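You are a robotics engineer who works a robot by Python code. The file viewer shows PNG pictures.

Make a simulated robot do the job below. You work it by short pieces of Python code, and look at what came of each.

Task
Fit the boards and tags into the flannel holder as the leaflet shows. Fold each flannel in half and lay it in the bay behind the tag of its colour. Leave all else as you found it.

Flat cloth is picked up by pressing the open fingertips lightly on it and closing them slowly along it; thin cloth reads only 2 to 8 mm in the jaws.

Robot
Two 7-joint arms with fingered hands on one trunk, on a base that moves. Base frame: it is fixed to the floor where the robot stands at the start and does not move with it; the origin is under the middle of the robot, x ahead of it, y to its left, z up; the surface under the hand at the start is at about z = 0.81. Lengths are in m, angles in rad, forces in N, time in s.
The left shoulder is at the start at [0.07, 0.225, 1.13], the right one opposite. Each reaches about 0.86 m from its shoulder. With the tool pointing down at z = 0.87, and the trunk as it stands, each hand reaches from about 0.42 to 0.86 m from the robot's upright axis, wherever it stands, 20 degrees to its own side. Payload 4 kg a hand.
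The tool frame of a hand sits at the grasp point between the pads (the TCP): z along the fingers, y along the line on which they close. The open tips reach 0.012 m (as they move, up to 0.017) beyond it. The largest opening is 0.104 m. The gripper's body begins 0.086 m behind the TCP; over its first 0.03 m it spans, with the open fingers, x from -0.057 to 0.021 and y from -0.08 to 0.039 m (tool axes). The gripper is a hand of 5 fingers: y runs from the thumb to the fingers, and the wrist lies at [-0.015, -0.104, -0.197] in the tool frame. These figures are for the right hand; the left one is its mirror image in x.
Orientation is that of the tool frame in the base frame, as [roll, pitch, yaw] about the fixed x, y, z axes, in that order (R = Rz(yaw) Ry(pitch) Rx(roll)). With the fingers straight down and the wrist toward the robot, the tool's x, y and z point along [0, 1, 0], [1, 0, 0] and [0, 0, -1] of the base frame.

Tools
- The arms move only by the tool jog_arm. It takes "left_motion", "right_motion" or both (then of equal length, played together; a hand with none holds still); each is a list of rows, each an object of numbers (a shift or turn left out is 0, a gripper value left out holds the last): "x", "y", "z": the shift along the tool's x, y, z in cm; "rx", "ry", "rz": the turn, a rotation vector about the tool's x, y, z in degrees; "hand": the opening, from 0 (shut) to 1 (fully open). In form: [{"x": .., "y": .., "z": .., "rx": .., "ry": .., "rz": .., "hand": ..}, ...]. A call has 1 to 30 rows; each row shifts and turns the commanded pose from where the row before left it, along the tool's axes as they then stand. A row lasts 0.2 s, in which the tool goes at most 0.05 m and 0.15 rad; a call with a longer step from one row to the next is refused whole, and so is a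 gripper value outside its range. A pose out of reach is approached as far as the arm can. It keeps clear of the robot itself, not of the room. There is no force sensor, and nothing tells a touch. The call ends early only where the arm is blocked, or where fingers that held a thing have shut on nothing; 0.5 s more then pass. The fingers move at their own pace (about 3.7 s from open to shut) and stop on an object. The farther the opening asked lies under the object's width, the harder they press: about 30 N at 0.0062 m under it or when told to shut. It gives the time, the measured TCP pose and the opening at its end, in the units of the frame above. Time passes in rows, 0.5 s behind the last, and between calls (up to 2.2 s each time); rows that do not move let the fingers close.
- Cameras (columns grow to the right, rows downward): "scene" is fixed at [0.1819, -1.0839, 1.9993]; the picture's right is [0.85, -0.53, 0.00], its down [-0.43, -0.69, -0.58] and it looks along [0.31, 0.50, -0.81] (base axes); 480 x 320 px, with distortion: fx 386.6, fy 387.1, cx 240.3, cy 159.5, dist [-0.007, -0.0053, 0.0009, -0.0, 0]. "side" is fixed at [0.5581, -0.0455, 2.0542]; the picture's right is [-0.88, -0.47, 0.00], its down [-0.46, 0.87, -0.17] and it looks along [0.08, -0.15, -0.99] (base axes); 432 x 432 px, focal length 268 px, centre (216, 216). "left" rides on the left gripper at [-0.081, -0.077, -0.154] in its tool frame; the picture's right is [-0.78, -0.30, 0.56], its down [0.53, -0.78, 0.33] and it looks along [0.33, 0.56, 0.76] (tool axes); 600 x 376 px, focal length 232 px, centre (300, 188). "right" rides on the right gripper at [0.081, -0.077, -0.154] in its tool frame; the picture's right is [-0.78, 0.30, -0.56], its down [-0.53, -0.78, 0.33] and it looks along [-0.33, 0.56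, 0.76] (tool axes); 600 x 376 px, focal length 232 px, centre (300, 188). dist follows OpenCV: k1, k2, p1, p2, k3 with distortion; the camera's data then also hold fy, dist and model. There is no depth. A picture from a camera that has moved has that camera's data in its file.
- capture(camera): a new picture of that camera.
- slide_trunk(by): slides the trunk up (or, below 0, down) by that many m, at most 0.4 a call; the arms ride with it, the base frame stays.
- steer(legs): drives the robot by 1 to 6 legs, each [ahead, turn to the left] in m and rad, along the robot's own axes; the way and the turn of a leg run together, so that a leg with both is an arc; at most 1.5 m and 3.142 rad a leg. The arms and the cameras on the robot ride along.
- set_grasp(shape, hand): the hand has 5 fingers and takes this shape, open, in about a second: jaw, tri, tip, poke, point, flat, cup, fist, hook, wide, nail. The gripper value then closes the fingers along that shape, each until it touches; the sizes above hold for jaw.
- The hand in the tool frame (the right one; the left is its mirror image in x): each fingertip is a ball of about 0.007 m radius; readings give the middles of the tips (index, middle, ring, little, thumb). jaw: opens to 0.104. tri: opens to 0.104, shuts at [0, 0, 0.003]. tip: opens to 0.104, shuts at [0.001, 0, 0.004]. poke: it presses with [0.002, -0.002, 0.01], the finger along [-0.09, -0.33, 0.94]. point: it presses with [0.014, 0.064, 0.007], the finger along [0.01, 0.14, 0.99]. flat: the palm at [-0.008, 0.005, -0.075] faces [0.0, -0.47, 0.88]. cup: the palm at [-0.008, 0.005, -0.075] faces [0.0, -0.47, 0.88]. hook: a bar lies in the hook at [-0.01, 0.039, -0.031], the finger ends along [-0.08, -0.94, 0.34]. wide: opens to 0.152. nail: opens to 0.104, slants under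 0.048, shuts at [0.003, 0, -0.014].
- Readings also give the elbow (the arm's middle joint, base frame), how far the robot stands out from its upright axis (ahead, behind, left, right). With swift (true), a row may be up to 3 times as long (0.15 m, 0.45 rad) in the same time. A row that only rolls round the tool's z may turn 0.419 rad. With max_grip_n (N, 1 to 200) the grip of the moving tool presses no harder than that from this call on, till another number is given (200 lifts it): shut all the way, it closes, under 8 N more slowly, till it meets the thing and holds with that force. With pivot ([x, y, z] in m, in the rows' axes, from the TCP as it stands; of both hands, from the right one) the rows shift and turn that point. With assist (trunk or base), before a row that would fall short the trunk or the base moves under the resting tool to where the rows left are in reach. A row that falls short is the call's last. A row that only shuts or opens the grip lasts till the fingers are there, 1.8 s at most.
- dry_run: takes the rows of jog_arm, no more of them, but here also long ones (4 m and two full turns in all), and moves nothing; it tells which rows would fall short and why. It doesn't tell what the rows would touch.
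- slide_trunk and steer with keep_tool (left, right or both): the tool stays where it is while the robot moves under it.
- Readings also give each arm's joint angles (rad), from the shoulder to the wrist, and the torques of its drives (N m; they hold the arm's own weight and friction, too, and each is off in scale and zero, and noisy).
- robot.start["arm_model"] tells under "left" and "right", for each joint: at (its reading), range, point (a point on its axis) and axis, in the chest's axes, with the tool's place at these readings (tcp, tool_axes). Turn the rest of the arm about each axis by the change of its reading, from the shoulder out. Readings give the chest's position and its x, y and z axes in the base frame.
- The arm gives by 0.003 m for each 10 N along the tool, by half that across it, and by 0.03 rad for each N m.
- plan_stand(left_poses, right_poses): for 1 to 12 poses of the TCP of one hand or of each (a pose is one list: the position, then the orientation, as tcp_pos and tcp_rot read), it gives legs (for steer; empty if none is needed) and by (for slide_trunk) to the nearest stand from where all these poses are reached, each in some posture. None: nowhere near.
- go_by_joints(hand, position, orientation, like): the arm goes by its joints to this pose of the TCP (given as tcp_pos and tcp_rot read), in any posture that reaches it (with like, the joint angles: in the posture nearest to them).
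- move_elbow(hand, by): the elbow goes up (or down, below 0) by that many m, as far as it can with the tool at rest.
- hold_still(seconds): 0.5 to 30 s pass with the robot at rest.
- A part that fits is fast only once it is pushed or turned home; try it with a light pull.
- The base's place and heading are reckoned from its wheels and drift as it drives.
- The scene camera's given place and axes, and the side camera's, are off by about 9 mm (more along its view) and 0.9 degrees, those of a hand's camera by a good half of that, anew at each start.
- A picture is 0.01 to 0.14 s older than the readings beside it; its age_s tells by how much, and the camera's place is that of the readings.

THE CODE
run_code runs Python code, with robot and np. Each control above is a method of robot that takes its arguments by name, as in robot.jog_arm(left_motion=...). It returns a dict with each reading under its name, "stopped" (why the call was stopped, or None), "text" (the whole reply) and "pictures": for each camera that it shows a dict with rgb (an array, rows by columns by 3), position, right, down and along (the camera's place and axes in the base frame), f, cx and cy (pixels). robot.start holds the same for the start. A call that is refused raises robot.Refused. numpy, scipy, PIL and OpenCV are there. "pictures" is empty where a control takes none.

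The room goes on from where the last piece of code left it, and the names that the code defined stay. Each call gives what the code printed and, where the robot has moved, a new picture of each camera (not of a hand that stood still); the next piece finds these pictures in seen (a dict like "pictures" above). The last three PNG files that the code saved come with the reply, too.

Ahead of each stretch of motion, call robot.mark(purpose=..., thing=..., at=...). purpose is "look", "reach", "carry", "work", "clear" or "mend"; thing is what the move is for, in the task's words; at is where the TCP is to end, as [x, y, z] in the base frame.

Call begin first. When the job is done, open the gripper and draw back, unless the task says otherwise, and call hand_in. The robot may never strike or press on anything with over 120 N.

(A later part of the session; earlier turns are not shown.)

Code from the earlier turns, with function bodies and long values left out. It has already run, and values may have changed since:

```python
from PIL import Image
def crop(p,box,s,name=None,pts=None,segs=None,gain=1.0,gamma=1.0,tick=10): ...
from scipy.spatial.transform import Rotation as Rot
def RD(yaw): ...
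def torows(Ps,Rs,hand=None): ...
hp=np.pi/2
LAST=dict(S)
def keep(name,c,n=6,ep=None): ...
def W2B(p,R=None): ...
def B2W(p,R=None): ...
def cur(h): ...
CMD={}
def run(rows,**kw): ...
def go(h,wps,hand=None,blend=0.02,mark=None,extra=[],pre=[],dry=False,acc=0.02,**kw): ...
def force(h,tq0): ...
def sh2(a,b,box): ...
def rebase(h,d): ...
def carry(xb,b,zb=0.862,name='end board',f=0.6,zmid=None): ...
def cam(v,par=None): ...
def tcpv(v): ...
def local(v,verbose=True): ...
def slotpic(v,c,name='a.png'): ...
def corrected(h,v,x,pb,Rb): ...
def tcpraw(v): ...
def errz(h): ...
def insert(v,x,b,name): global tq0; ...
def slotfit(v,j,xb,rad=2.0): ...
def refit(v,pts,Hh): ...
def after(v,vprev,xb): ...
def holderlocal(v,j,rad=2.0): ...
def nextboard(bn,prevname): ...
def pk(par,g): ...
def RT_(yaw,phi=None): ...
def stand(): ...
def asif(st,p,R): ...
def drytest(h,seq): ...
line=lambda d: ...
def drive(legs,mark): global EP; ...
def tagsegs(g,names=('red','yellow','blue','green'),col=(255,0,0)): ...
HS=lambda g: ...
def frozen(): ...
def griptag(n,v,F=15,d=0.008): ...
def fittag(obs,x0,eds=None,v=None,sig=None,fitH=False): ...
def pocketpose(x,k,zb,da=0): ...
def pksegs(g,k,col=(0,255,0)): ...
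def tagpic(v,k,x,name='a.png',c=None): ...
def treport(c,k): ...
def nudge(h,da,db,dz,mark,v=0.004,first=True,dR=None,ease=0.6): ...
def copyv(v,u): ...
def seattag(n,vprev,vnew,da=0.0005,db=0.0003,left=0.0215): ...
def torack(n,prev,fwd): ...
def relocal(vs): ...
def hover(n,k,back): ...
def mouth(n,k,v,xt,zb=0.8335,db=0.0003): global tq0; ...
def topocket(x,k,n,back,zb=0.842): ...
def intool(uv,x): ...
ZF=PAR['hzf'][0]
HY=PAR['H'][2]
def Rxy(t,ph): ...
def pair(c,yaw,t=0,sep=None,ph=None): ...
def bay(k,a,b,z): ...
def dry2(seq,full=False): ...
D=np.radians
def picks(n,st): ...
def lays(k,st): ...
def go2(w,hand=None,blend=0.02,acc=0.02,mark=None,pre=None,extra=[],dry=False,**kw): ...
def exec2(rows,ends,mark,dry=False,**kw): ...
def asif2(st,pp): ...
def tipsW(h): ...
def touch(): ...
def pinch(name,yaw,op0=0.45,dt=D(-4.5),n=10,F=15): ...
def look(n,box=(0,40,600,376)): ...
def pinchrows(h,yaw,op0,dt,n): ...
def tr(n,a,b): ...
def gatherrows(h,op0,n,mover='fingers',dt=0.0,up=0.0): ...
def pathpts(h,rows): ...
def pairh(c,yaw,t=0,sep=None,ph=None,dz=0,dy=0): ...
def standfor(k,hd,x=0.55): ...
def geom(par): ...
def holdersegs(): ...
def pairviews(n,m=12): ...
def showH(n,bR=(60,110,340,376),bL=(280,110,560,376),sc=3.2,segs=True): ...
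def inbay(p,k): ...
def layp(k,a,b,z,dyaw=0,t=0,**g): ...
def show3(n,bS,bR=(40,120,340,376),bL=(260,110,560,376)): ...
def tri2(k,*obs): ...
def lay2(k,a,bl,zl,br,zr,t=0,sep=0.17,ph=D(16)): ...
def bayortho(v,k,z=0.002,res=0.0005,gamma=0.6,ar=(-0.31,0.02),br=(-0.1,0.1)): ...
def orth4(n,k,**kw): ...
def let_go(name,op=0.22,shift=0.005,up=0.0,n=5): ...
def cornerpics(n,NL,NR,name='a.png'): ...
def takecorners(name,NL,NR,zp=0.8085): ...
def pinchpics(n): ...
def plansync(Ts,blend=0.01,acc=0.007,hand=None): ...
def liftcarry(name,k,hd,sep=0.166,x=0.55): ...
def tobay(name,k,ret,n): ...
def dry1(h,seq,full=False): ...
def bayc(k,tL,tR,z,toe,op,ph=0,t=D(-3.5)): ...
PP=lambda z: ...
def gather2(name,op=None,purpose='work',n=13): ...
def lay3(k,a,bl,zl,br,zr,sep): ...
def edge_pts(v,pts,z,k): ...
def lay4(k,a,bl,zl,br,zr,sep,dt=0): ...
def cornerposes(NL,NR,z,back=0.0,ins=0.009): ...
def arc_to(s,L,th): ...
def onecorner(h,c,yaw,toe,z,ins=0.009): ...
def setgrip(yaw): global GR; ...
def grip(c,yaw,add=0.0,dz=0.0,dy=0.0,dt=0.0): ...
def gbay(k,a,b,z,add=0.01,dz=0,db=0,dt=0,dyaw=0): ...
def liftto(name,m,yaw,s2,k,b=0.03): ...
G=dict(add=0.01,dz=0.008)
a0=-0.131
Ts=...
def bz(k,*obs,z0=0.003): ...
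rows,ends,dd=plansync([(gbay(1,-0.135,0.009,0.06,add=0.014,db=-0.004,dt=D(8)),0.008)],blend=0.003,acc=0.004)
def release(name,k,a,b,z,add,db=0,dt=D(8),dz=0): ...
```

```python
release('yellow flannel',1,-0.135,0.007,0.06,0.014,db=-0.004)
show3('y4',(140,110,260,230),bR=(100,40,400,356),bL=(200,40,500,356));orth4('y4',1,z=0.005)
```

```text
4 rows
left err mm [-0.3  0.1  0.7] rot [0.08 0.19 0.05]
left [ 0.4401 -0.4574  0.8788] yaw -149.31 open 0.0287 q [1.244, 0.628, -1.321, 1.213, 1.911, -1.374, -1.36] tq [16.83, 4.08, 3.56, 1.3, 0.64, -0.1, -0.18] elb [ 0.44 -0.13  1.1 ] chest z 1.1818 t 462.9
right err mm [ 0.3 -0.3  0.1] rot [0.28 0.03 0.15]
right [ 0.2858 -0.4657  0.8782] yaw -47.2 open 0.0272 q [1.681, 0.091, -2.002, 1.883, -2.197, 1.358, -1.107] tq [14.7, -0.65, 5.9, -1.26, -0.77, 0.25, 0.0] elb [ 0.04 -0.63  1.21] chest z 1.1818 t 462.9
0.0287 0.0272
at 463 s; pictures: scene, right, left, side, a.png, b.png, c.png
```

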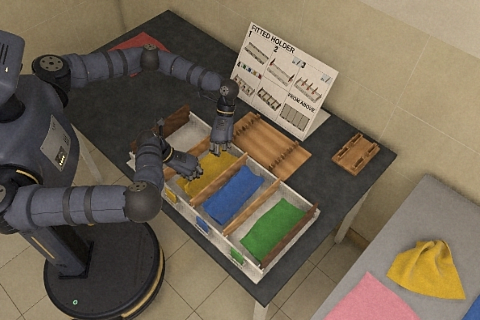

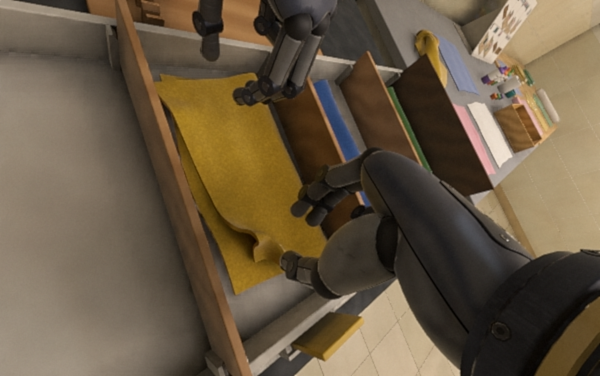

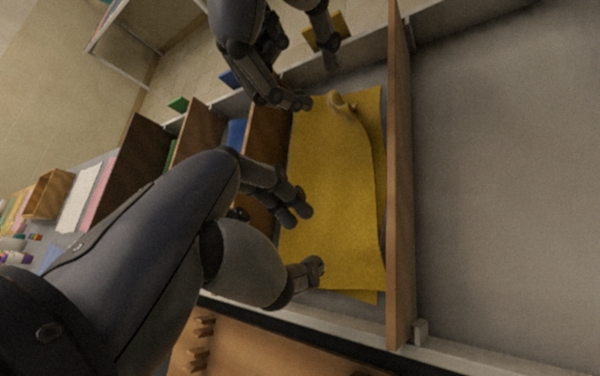

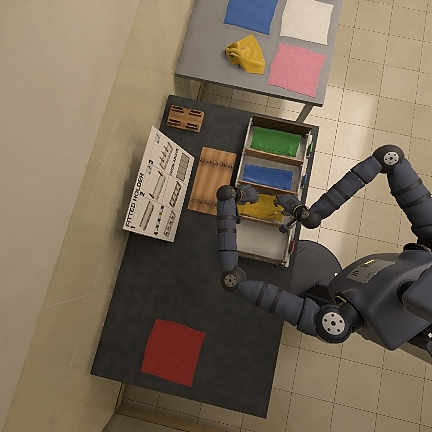

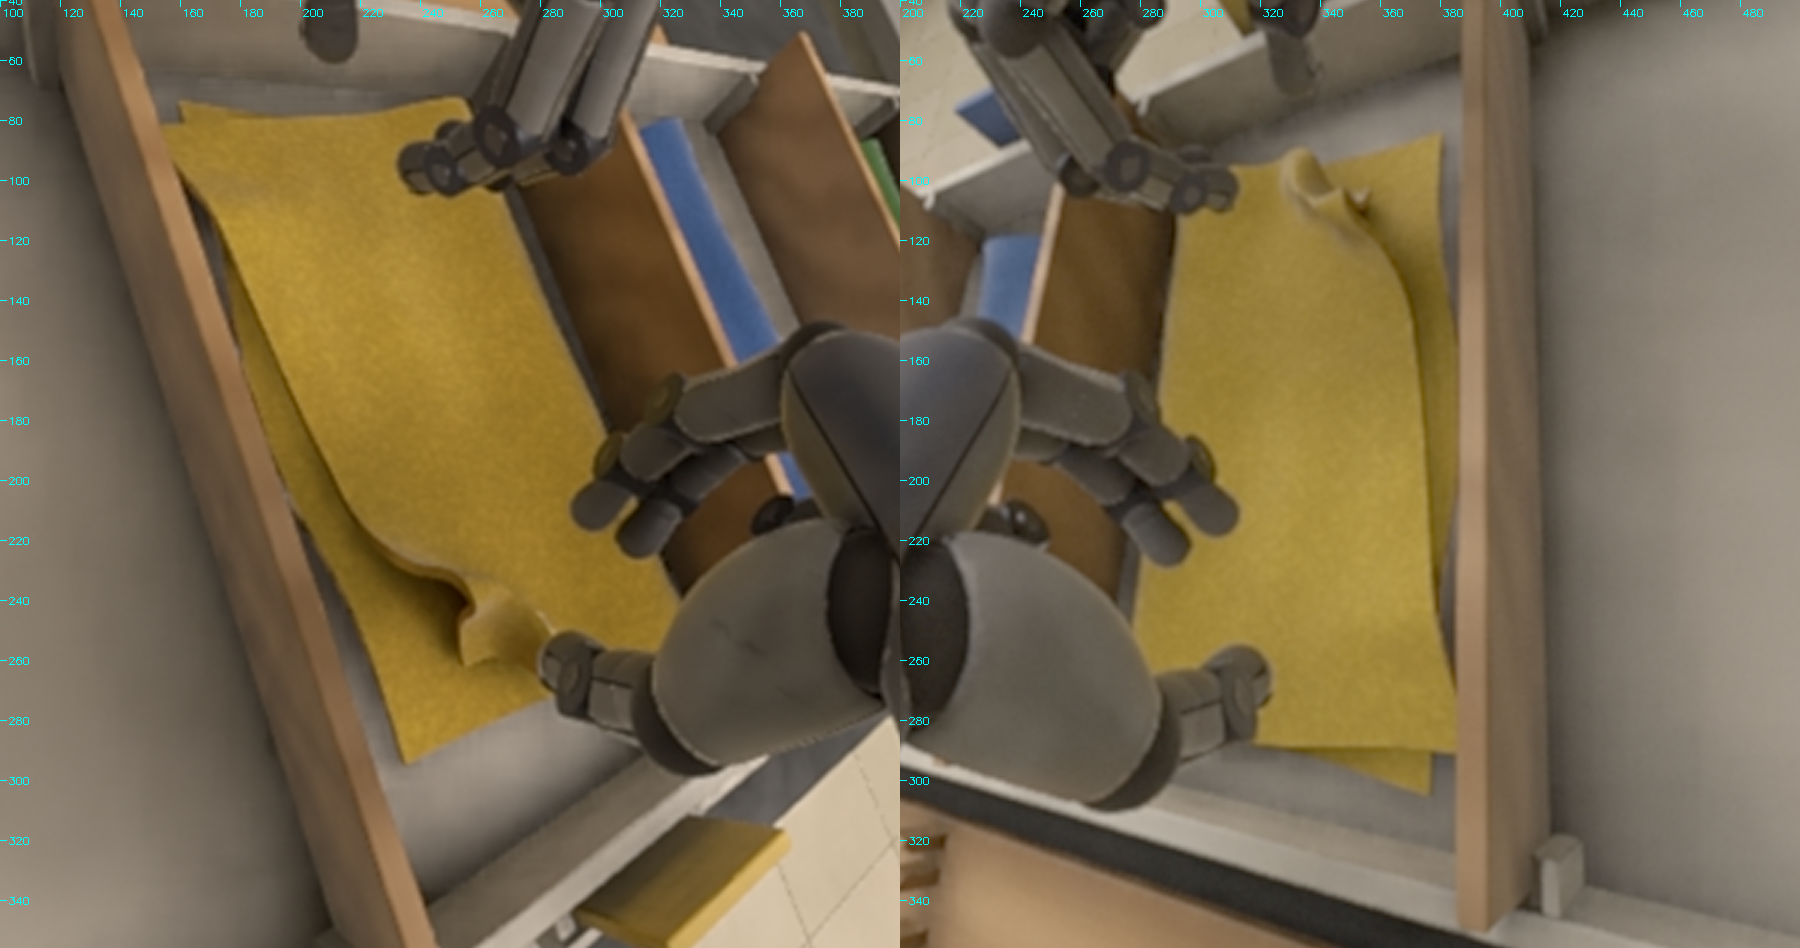

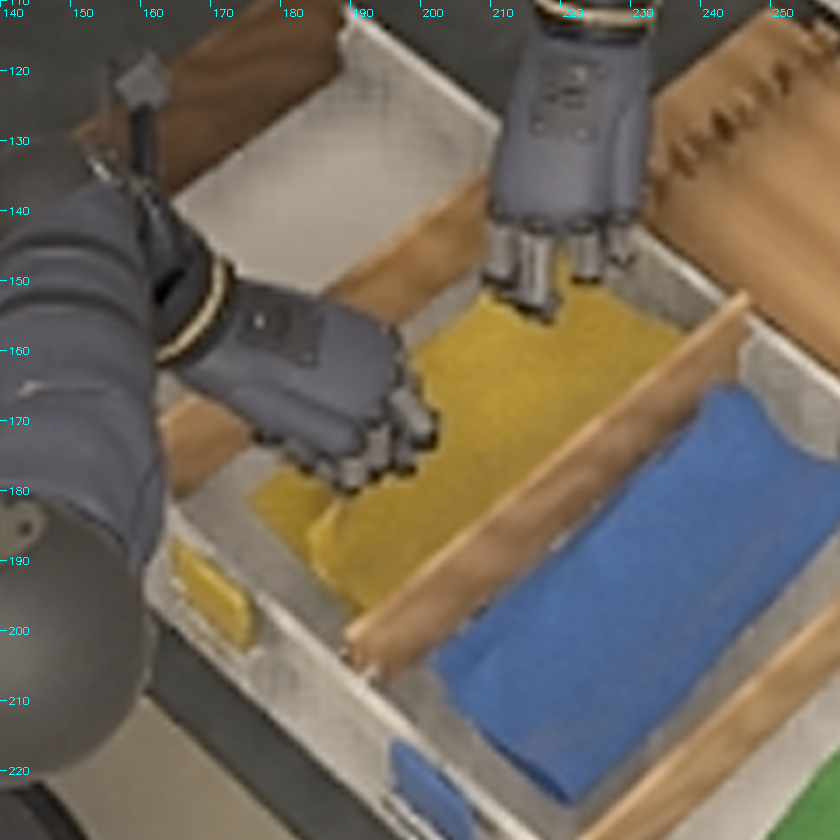

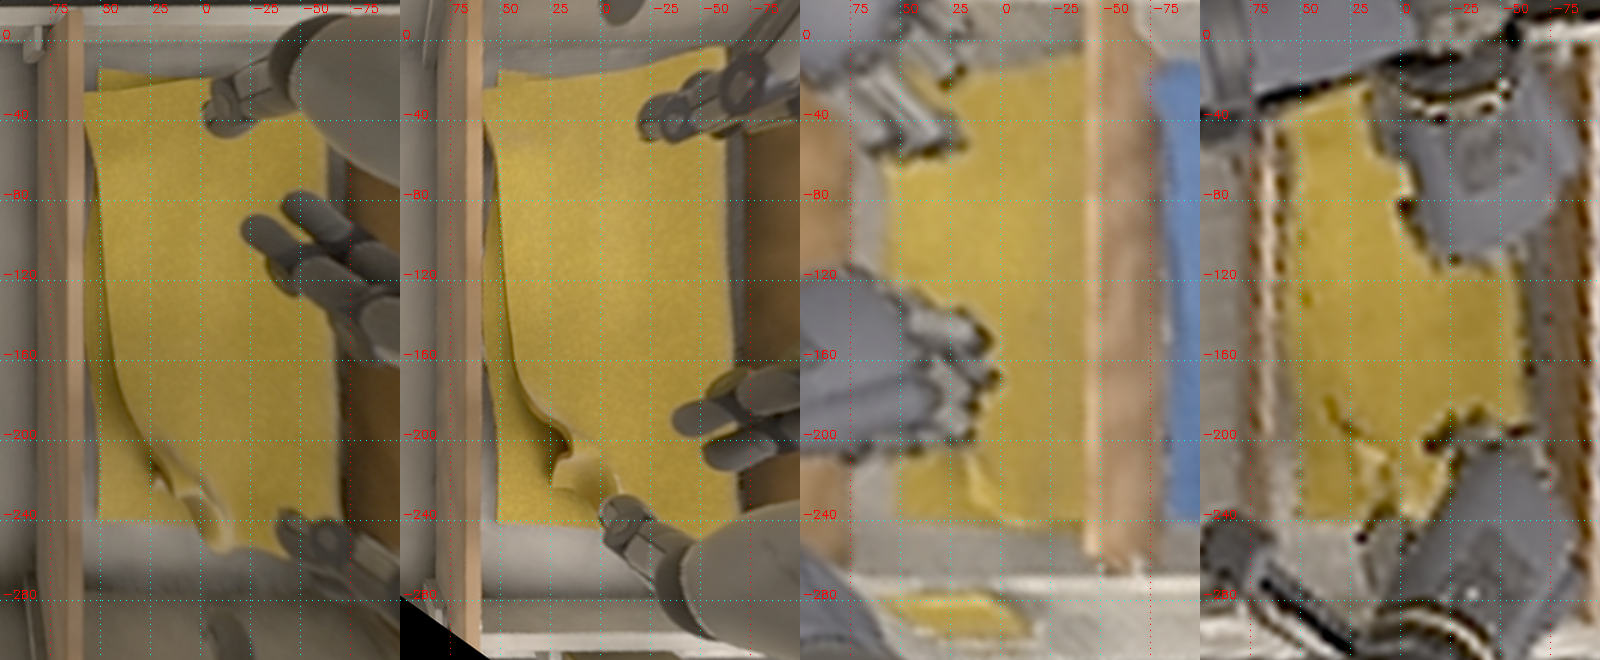

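```python
keep('y5_R','right',30);keep('y5_L','left',40);keep('y5_S','scene',20);keep('y5_D','side',20)
Image.fromarray(np.hstack([crop(cam('y5_R'),(210,205,310,305),9,gamma=0.9,tick=10),crop(cam('y5_L'),(300,60,400,160),9,gamma=0.7,tick=10)])).save('a.png')
Image.fromarray(np.hstack([crop(cam('y5_S'),(165,165,205,205),18,gamma=0.9,tick=10),crop(cam('y5_D'),(262,192,302,232),18,gamma=0.9,tick=10)])).save('b.png')
```

```text
at 463 s; pictures: a.png, b.png
```

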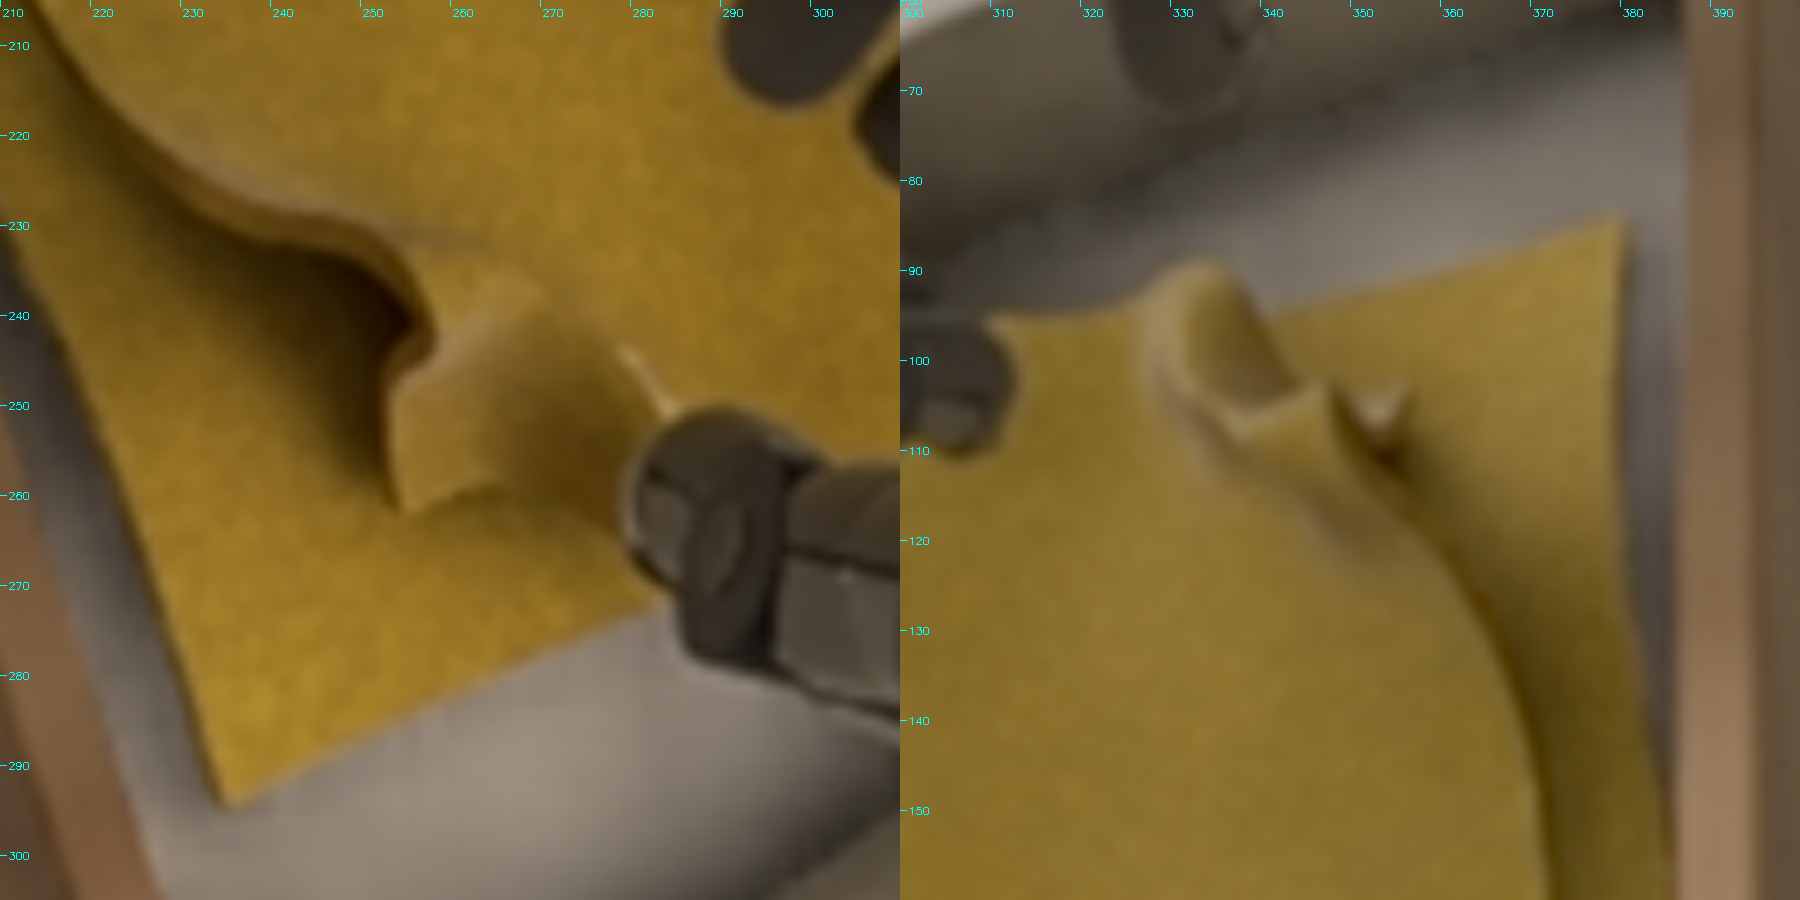

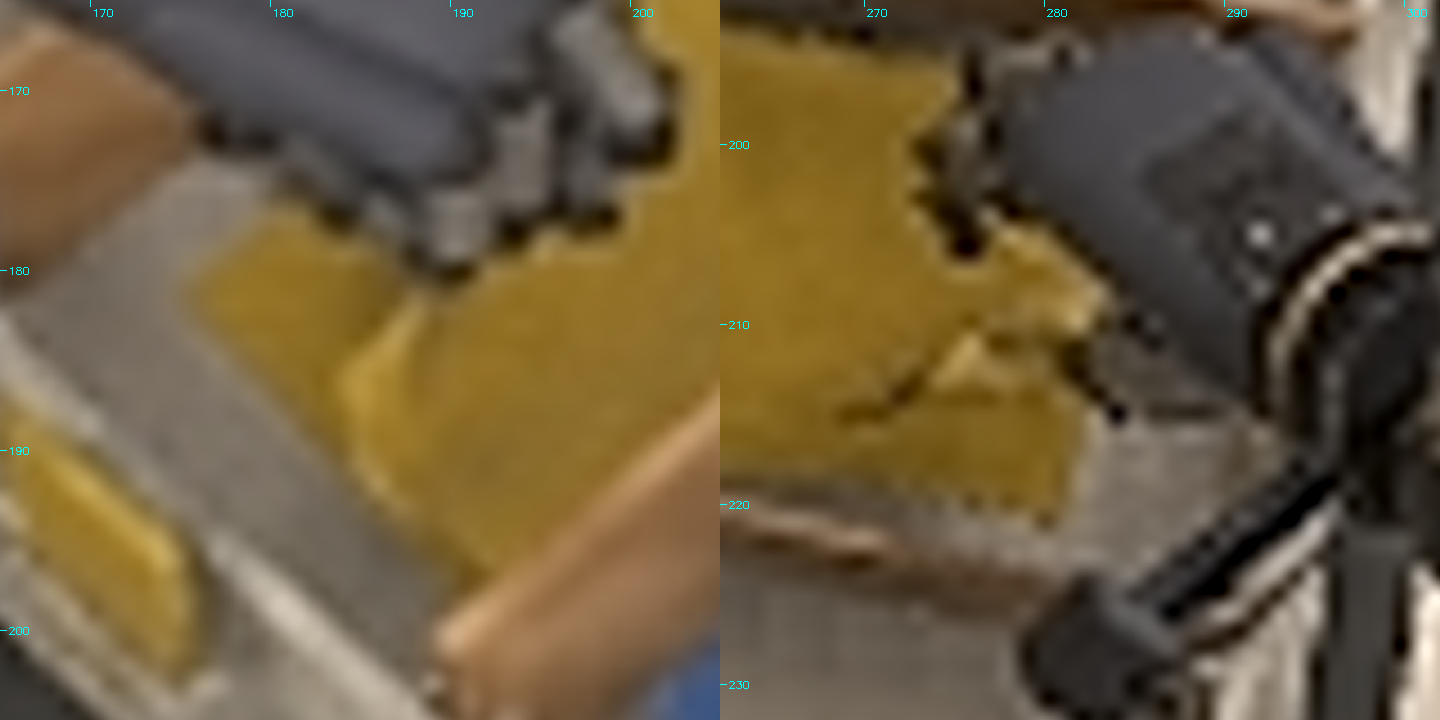

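```python
for nm,r_,l_ in(('tip',(254.5,262),(356,102.5)),('valley',(253.5,248),(353,107)),('crest',(258,243),(347,103)),('crest2',(268,236),(338,108)),('side',(283,250),(330,98)),('edge',(240,230),(352,114)),('bot',(234.5,295),(380.3,83.5))):
    print(nm,tri2(1,('y5_R',r_),('y5_L',l_)))
print('side crest',tri2(1,('y5_L',(334,89.5)),('y5_S',(184.3,186.5))))
print([inbay(p,1).tolist() for p in tipsW('right')[[0,1,4]]],[inbay(p,1).tolist() for p in tipsW('left')[[0,1,4]]])
Image.fromarray(np.hstack([bayortho(v,1,z=z,res=0.0002,ar=(-0.27,-0.17),br=(-0.03,0.07),gamma=0.8) for v,z in(('y5_R',0.012),('y5_L',0.012),('y5_R',0.025),('y5_L',0.025))])).save('a.png')
```

```text
tip (array([-0.2227,  0.0252,  0.0073]), [[0.4, -0.2], [0.4, -0.0]])
valley (array([-0.2096,  0.0257,  0.017 ]), [[0.2, -0.1], [0.2, -0.0]])
crest (array([-0.2065,  0.0247,  0.0294]), [[0.8, -0.4], [0.8, -0.0]])
crest2 (array([-0.2043,  0.0134,  0.0286]), [[0.2, -0.1], [0.2, 0.0]])
side (array([-0.2219,  0.0025,  0.0275]), [[0.9, -0.4], [0.8, 0.0]])
edge (array([-0.1899,  0.034 ,  0.03  ]), [[3.4, -1.5], [3.2, -0.2]])
bot (array([-0.2414,  0.0517,  0.0045]), [[0.5, -0.2], [0.4, -0.1]])
side crest (array([-0.2366,  0.0025,  0.0228]), [[-0.4, 0.6], [-0.2, -0.0]])
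[[-0.1926, -0.0026, 0.0635], [-0.2049, -0.0138, 0.0635], [-0.2269, 0.023, 0.0656]] [[-0.0803, 0.0102, 0.064], [-0.0723, -0.0045, 0.0641], [-0.0387, 0.0244, 0.0667]]
Traceback (most recent call last):
  File "code191", line 5, in <module>
    Image.fromarray(np.hstack([bayortho(v,1,z=z,res=0.0002,ar=(-0.27,-0.17),br=(-0.03,0.07),gamma=0.8) for v,z in(('y5_R',0.012),('y5_L',0.012),('y5_R',0.025),('y5_L',0.025))])).save('a.png')
                               ~~~~~~~~^^^^^^^^^^^^^^^^^^^^^^^^^^^^^^^^^^^^^^^^^^^^^^^^^^^^^^^^^^^^^^^
  File "code132", line 5, in bayortho
    for a in np.arange(-0.28,0.001,0.04): r_=int(round((ar[1]-a)/res));im[min(r_,len(im)-1),::6]=(0,255,255);cv2.putText(im,'%d'%round(a*1000),(2,r_-2),0,0.4,(255,0,0),1)
                                                                       ~~^^^^^^^^^^^^^^^^^^^^^^^
IndexError: index -650 is out of bounds for axis 0 with size 500
at 463 s; pictures: none, as the robot has not moved
```

```python
def spreadrows(h,op0,op1,n,up=0.0,dt=0.0):
    pc,Rc=B2W(*CMD[h]);yv=Rc[:,1].copy();yv[2]=0;yv/=np.linalg.norm(yv);ops=np.linspace(op0,op1,n+1);ax=np.cross(yv,[0,0,-1.])
    W=[W2B(pc-yv*0.052*(o-op0)+[0,0,up*i/n],Rot.from_rotvec(ax*dt*i/n).as_matrix()@Rc) for i,o in enumerate(ops)]
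    r=torows(np.array([w[0] for w in W]),np.array([w[1] for w in W]))
    for i,row in enumerate(r): row['hand']=float(ops[i+1])
    return r,W[-1]
TQ=LAST['right_joint torques'];yw=HY-hp+D(46);Rs=RD(yw)@Rxy(D(-0.5),0);y=RD(yw)[:,1]
th=bay(1,-0.2195,0.0235,0);c=th+y*(0.007+0.052*0.32)
r=go('right',[(np.r_[c[:2]-y[:2]*0.002,ZF+0.036],Rs,0.015),(np.r_[c[:2],ZF+0.0108],Rs,0.006)],hand=0.32,blend=0.006,acc=0.008,mark=('mend','yellow flannel'))
print(errz('right'),force('right',TQ),[inbay(p,1).tolist() for p in tipsW('right')[[0,1,4]]])
keep('y6_R','right',16);keep('y6_L','left',20)
Image.fromarray(np.hstack([crop(cam('y6_R'),(220,170,350,300),7,gamma=0.7,tick=10),crop(cam('y6_L'),(280,50,410,180),7,gamma=0.6,tick=10)])).save('a.png')
```

```text
8 rows; err mm [0.3 0.4 3.7] rot deg [-0.06 -0.32  0.22]
right [ 0.2958 -0.4647  0.8246] yaw -43.14 open 0.0331 q [1.581, 0.044, -2.101, 1.805, -2.368, 1.285, -1.086] tq [12.18, -1.64, 3.8, -0.39, -0.3, -0.01, 0.0] elb [ 0.05 -0.62  1.18] chest z 1.1819 t 464.8
3.7326322106565613 [ 1.1 -0.4  5.7] [[-0.18, -0.0027, 0.01], [-0.192, -0.0145, 0.0104], [-0.2212, 0.0254, 0.0109]]
at 465 s; pictures: scene, right, side, a.png
```

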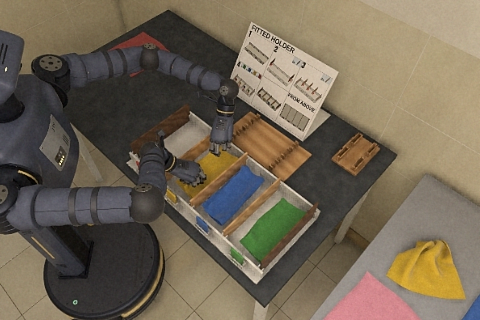

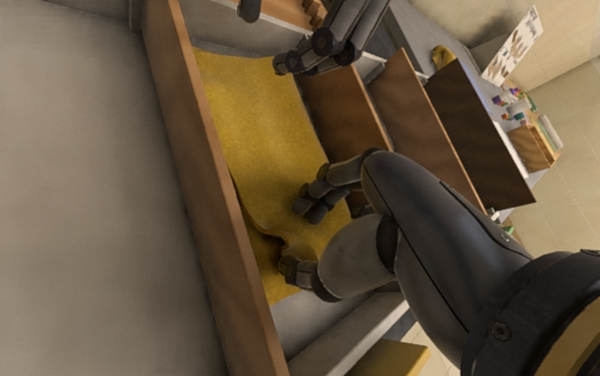

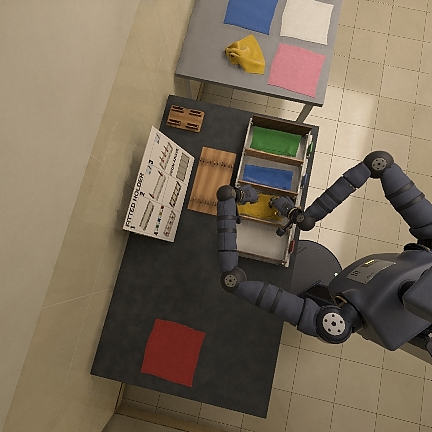

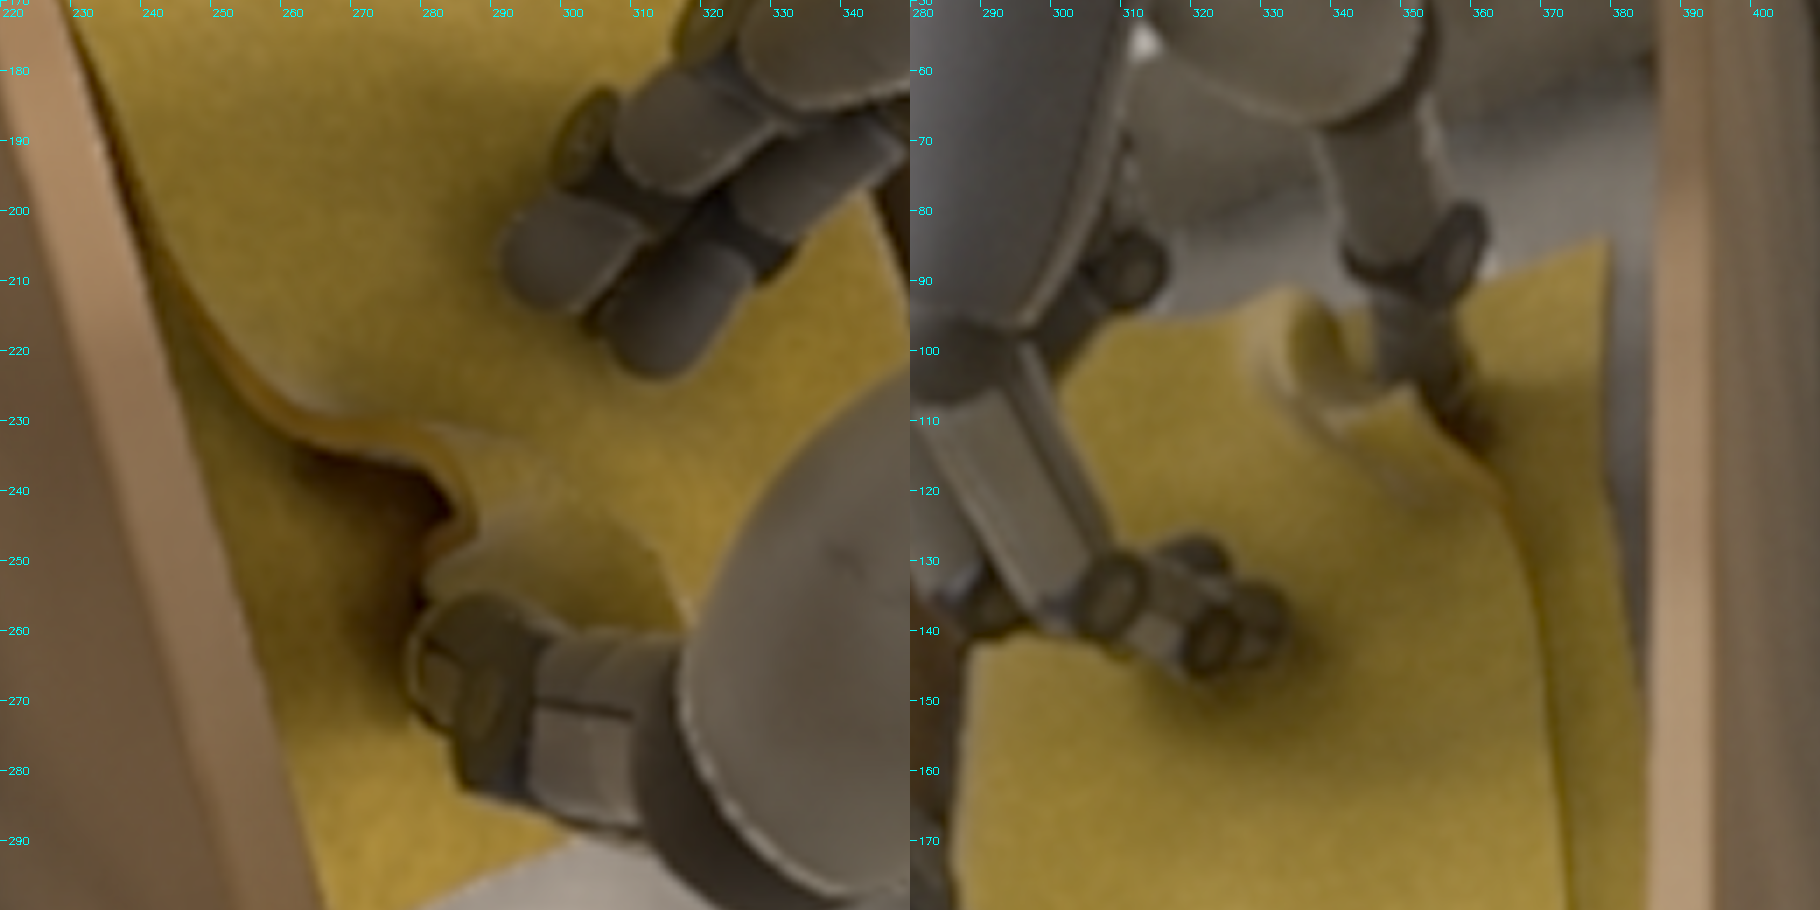

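```python
rows,end=spreadrows('right',0.32,0.56,7);rows+=[{}]
d=robot.dry_run(right_motion=rows)['text'].split('\n')[0];print(d)
if 'every row' in d:
    robot.mark(purpose='mend',thing='yellow flannel',at=[float(a) for a in end[0]]);CMD['right']=end;run({'right':rows})
print(errz('right'),force('right',TQ),[inbay(p,1).tolist() for p in tipsW('right')[[0,1,4]]])
keep('y7_R','right',16);keep('y7_L','left',20)
Image.fromarray(np.hstack([crop(cam('y7_R'),(220,170,350,300),7,gamma=0.7,tick=10),crop(cam('y7_L'),(280,50,410,180),7,gamma=0.6,tick=10)])).save('a.png')
Image.fromarray(np.hstack([bayortho('y7'+s_,1,z=0.005) for s_ in('_L','_R')])).save('b.png')
```

```text
every row is in reach
2.9326322106565383 [3.6 1.5 3.4] [[-0.1827, -0.0009, 0.0101], [-0.1948, -0.0115, 0.0119], [-0.2234, 0.0296, 0.0122]]
at 467 s; pictures: scene, right, side, a.png, b.png
```

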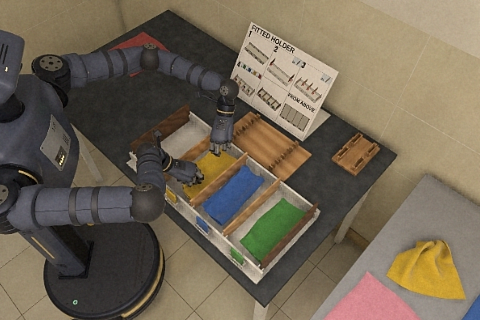

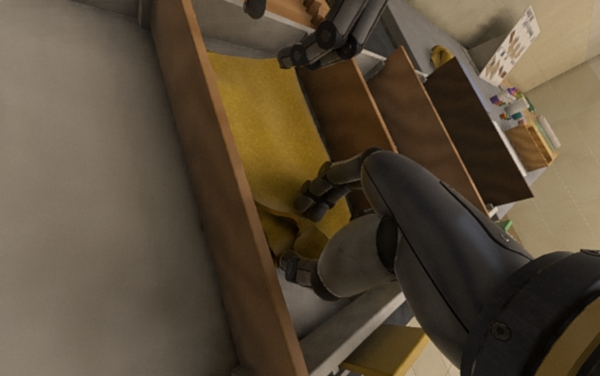

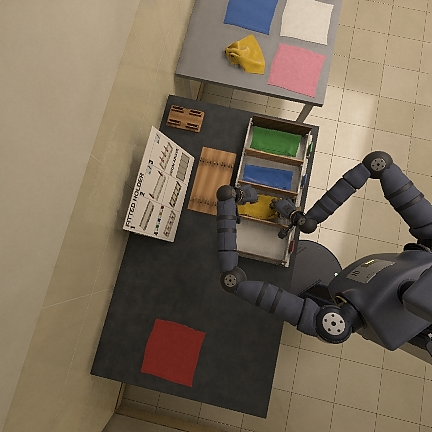

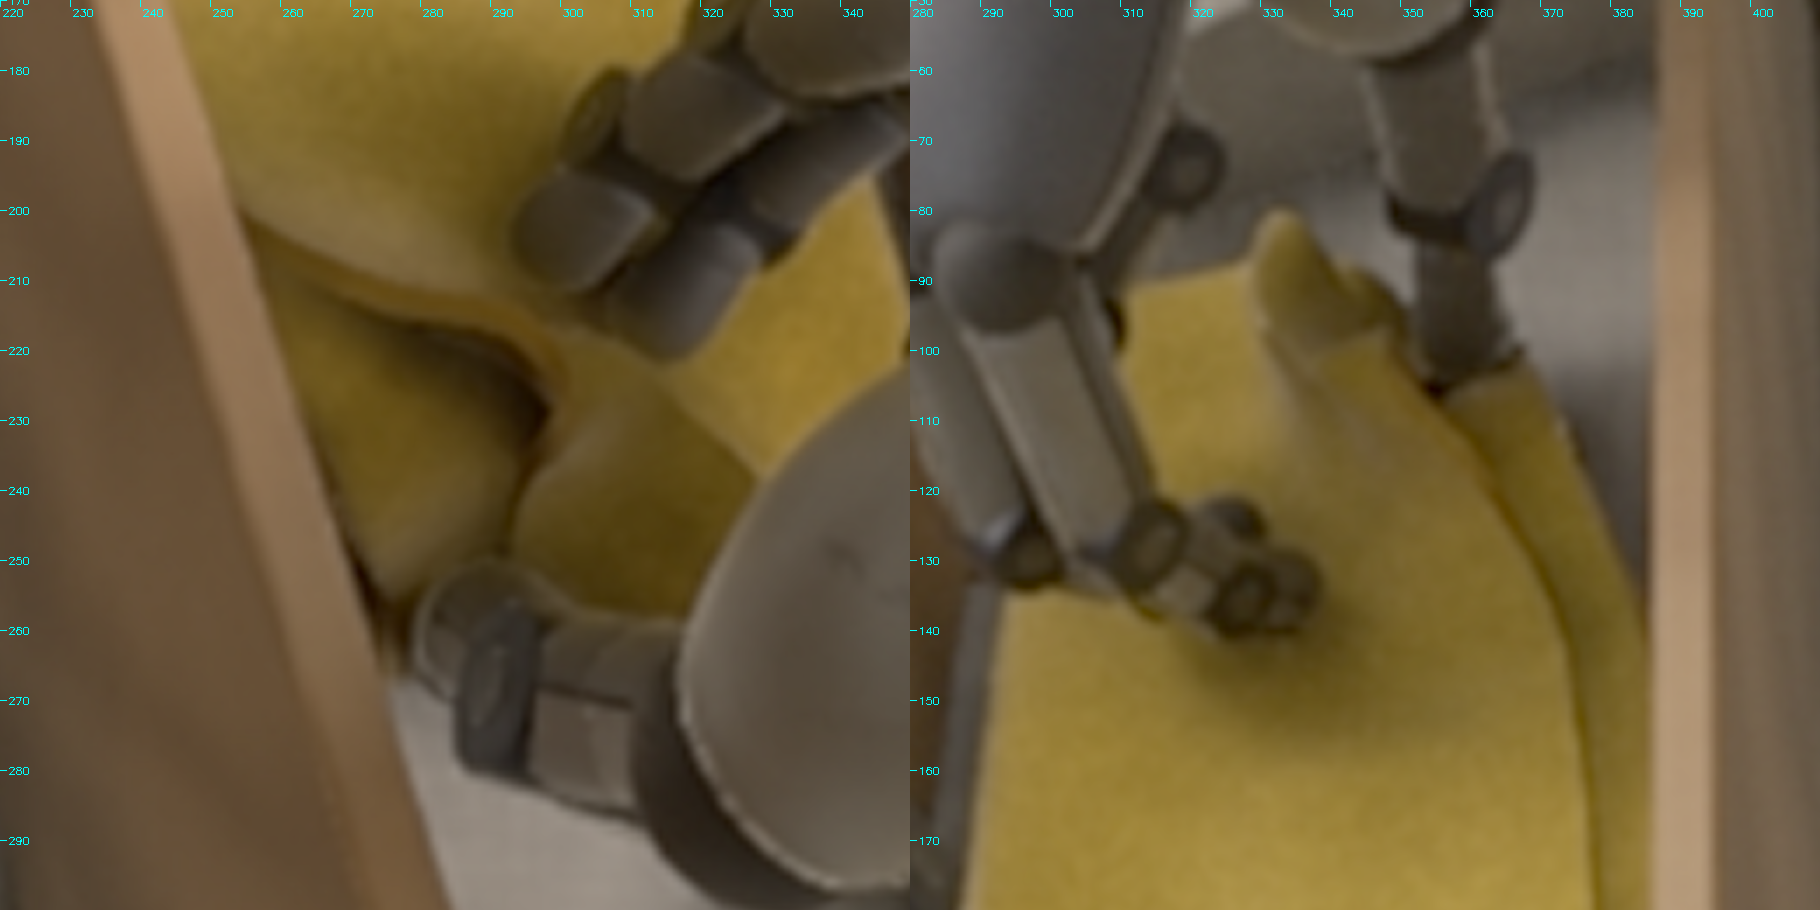

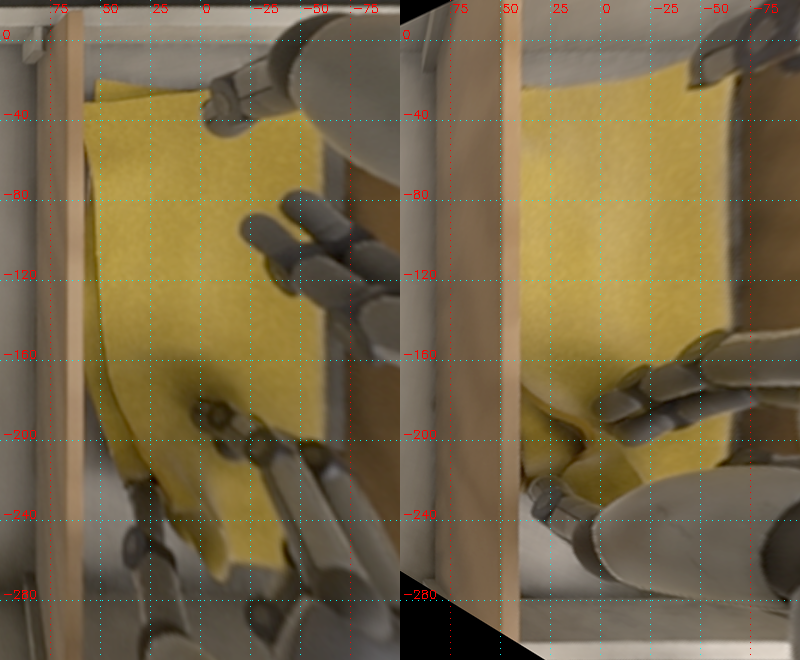

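```python
print(LAST['text']);print(rows);print(inbay(cur('right')[0],1),inbay(B2W(*CMD['right'])[0],1))
keep('y8_R','right',16);keep('y8_L','left',20);keep('y8_S','scene',16)
Image.fromarray(np.hstack([crop(cam('y8_R'),(220,170,350,300),7,gamma=0.6,tick=10),crop(cam('y8_L'),(280,50,410,180),7,gamma=0.6,tick=10)])).save('a.png')
```

```text
t: 466.9
left_tcp_pos: [0.524, -0.3123, 0.8787]
left_tcp_rot: [-3.112, 0.0, -0.738]
left_opening: 0.0287
left_shape: tri
left_fingertips: [[-0.0086, 0.0211, 0.0042], [0.0081, 0.0216, 0.004], [0.0252, -0.0068, -0.0553], [0.0366, -0.008, -0.0619], [-0.0001, -0.0221, 0.0026]]
left_joint angles: [1.244, 0.63, -1.323, 1.215, 1.909, -1.372, -1.36]
left_joint torques: [17.25, 3.66, 3.72, 1.43, 0.71, -0.08, -0.15]
left_elbow: [0.424, 0.005, 1.097]
right_tcp_pos: [0.3788, -0.357, 0.8238]
right_tcp_rot: [3.121, -0.004, 1.115]
right_opening: 0.0441
right_shape: tri
right_fingertips: [[0.0071, 0.0302, 0.0043], [-0.0089, 0.0288, 0.0024], [-0.0245, -0.0072, -0.059], [-0.0363, -0.0076, -0.0653], [0.0009, -0.0203, 0.0011]]
right_joint angles: [1.58, 0.038, -2.105, 1.84, -2.384, 1.314, -1.052]
right_joint torques: [12.27, -0.87, 3.93, 0.68, 0.05, -0.12, -0.11]
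right_elbow: [0.202, -0.582, 1.174]
right joints allow a turn about the tool's z of: [5.411, -1.745]
trunk travel left (down, up): [-0.676, 0.264]
robot x, y, heading: [-0.0547, -0.2029, -0.46]
stands out: [0.66, 0.27, 0.48, 0.31]
chest position: [-0.0568, -0.2056, 1.1817]
chest axes: [[0.8934, -0.4492, 0.0], [0.4492, 0.8934, 0.0], [0.0, 0.0001, 1.0]]
[{'x': 0.0, 'y': -0.1783, 'z': -0.0016, 'rx': 0.0, 'ry': 0.0, 'rz': 0.0, 'hand': 0.3542857142857143}, {'x': -0.0, 'y': -0.1783, 'z': -0.0016, 'rx': 0.0, 'ry': 0.0, 'rz': 0.0, 'hand': 0.38857142857142857}, {'x': 0.0, 'y': -0.1783, 'z': -0.0016, 'rx': 0.0, 'ry': 0.0, 'rz': 0.0, 'hand': 0.4228571428571429}, {'x': -0.0, 'y': -0.1783, 'z': -0.0016, 'rx': 0.0, 'ry': 0.0, 'rz': 0.0, 'hand': 0.4571428571428572}, {'x': -0.0, 'y': -0.1783, 'z': -0.0016, 'rx': 0.0, 'ry': 0.0, 'rz': 0.0, 'hand': 0.4914285714285715}, {'x': 0.0, 'y': -0.1783, 'z': -0.0016, 'rx': 0.0, 'ry': 0.0, 'rz': 0.0, 'hand': 0.5257142857142858}, {'x': -0.0, 'y': -0.1783, 'z': -0.0016, 'rx': 0.0, 'ry': 0.0, 'rz': 0.0, 'hand': 0.56}, {}]
[-0.2094  0.0149  0.0137] [-0.2115  0.0157  0.0108]
at 467 s; pictures: a.png
```

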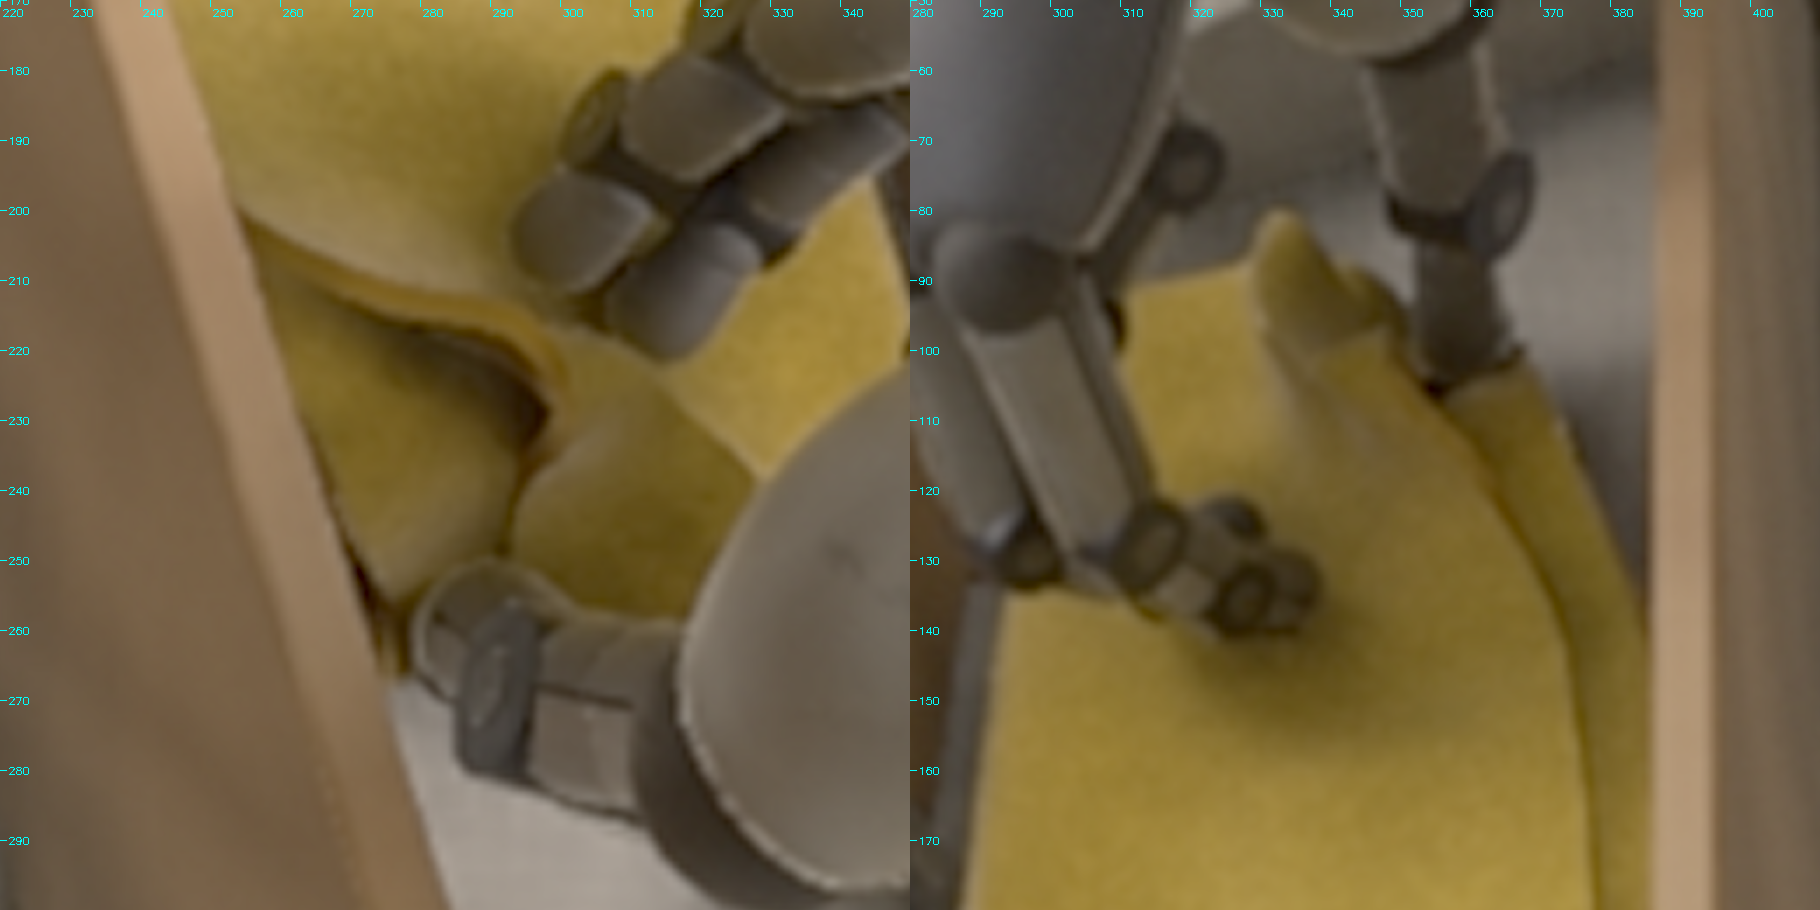

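```python
pr,Rr=B2W(*CMD['right'])
r=go('right',[(pr+[0,0,0.005],Rr,0.0015),(pr+[0,0,0.03],Rr,0.01)],blend=0.001,acc=0.004,mark=('mend','yellow flannel'))
print(LAST['right_fingertips'])
keep('y9_R','right',16);keep('y9_L','left',20)
Image.fromarray(np.hstack([crop(cam('y9_R'),(220,170,350,300),7,gamma=0.7,tick=10),crop(cam('y9_L'),(280,50,410,180),7,gamma=0.6,tick=10)])).save('a.png')
Image.fromarray(np.hstack([bayortho('y9'+s_,1,z=0.005) for s_ in('_L','_R')])).save('b.png')
```

```text
7 rows; err mm [ 0.5  0.1 -0.3] rot deg [ 0.02 -0.16  0.22]
right [ 0.2869 -0.4565  0.8506] yaw -43.14 open 0.0564 q [1.632, 0.056, -2.063, 1.88, -2.321, 1.335, -1.079] tq [14.61, -0.57, 5.95, -0.72, -0.7, 0.28, -0.06] elb [ 0.05 -0.62  1.19] chest z 1.1817 t 469.2
[[0.0088, 0.0359, 0.0044], [-0.009, 0.0353, 0.0032], [-0.0246, -0.0072, -0.0551], [-0.036, -0.0083, -0.0616], [-0.0002, -0.0368, 0.0026]]
at 469 s; pictures: scene, right, side, a.png, b.png
```

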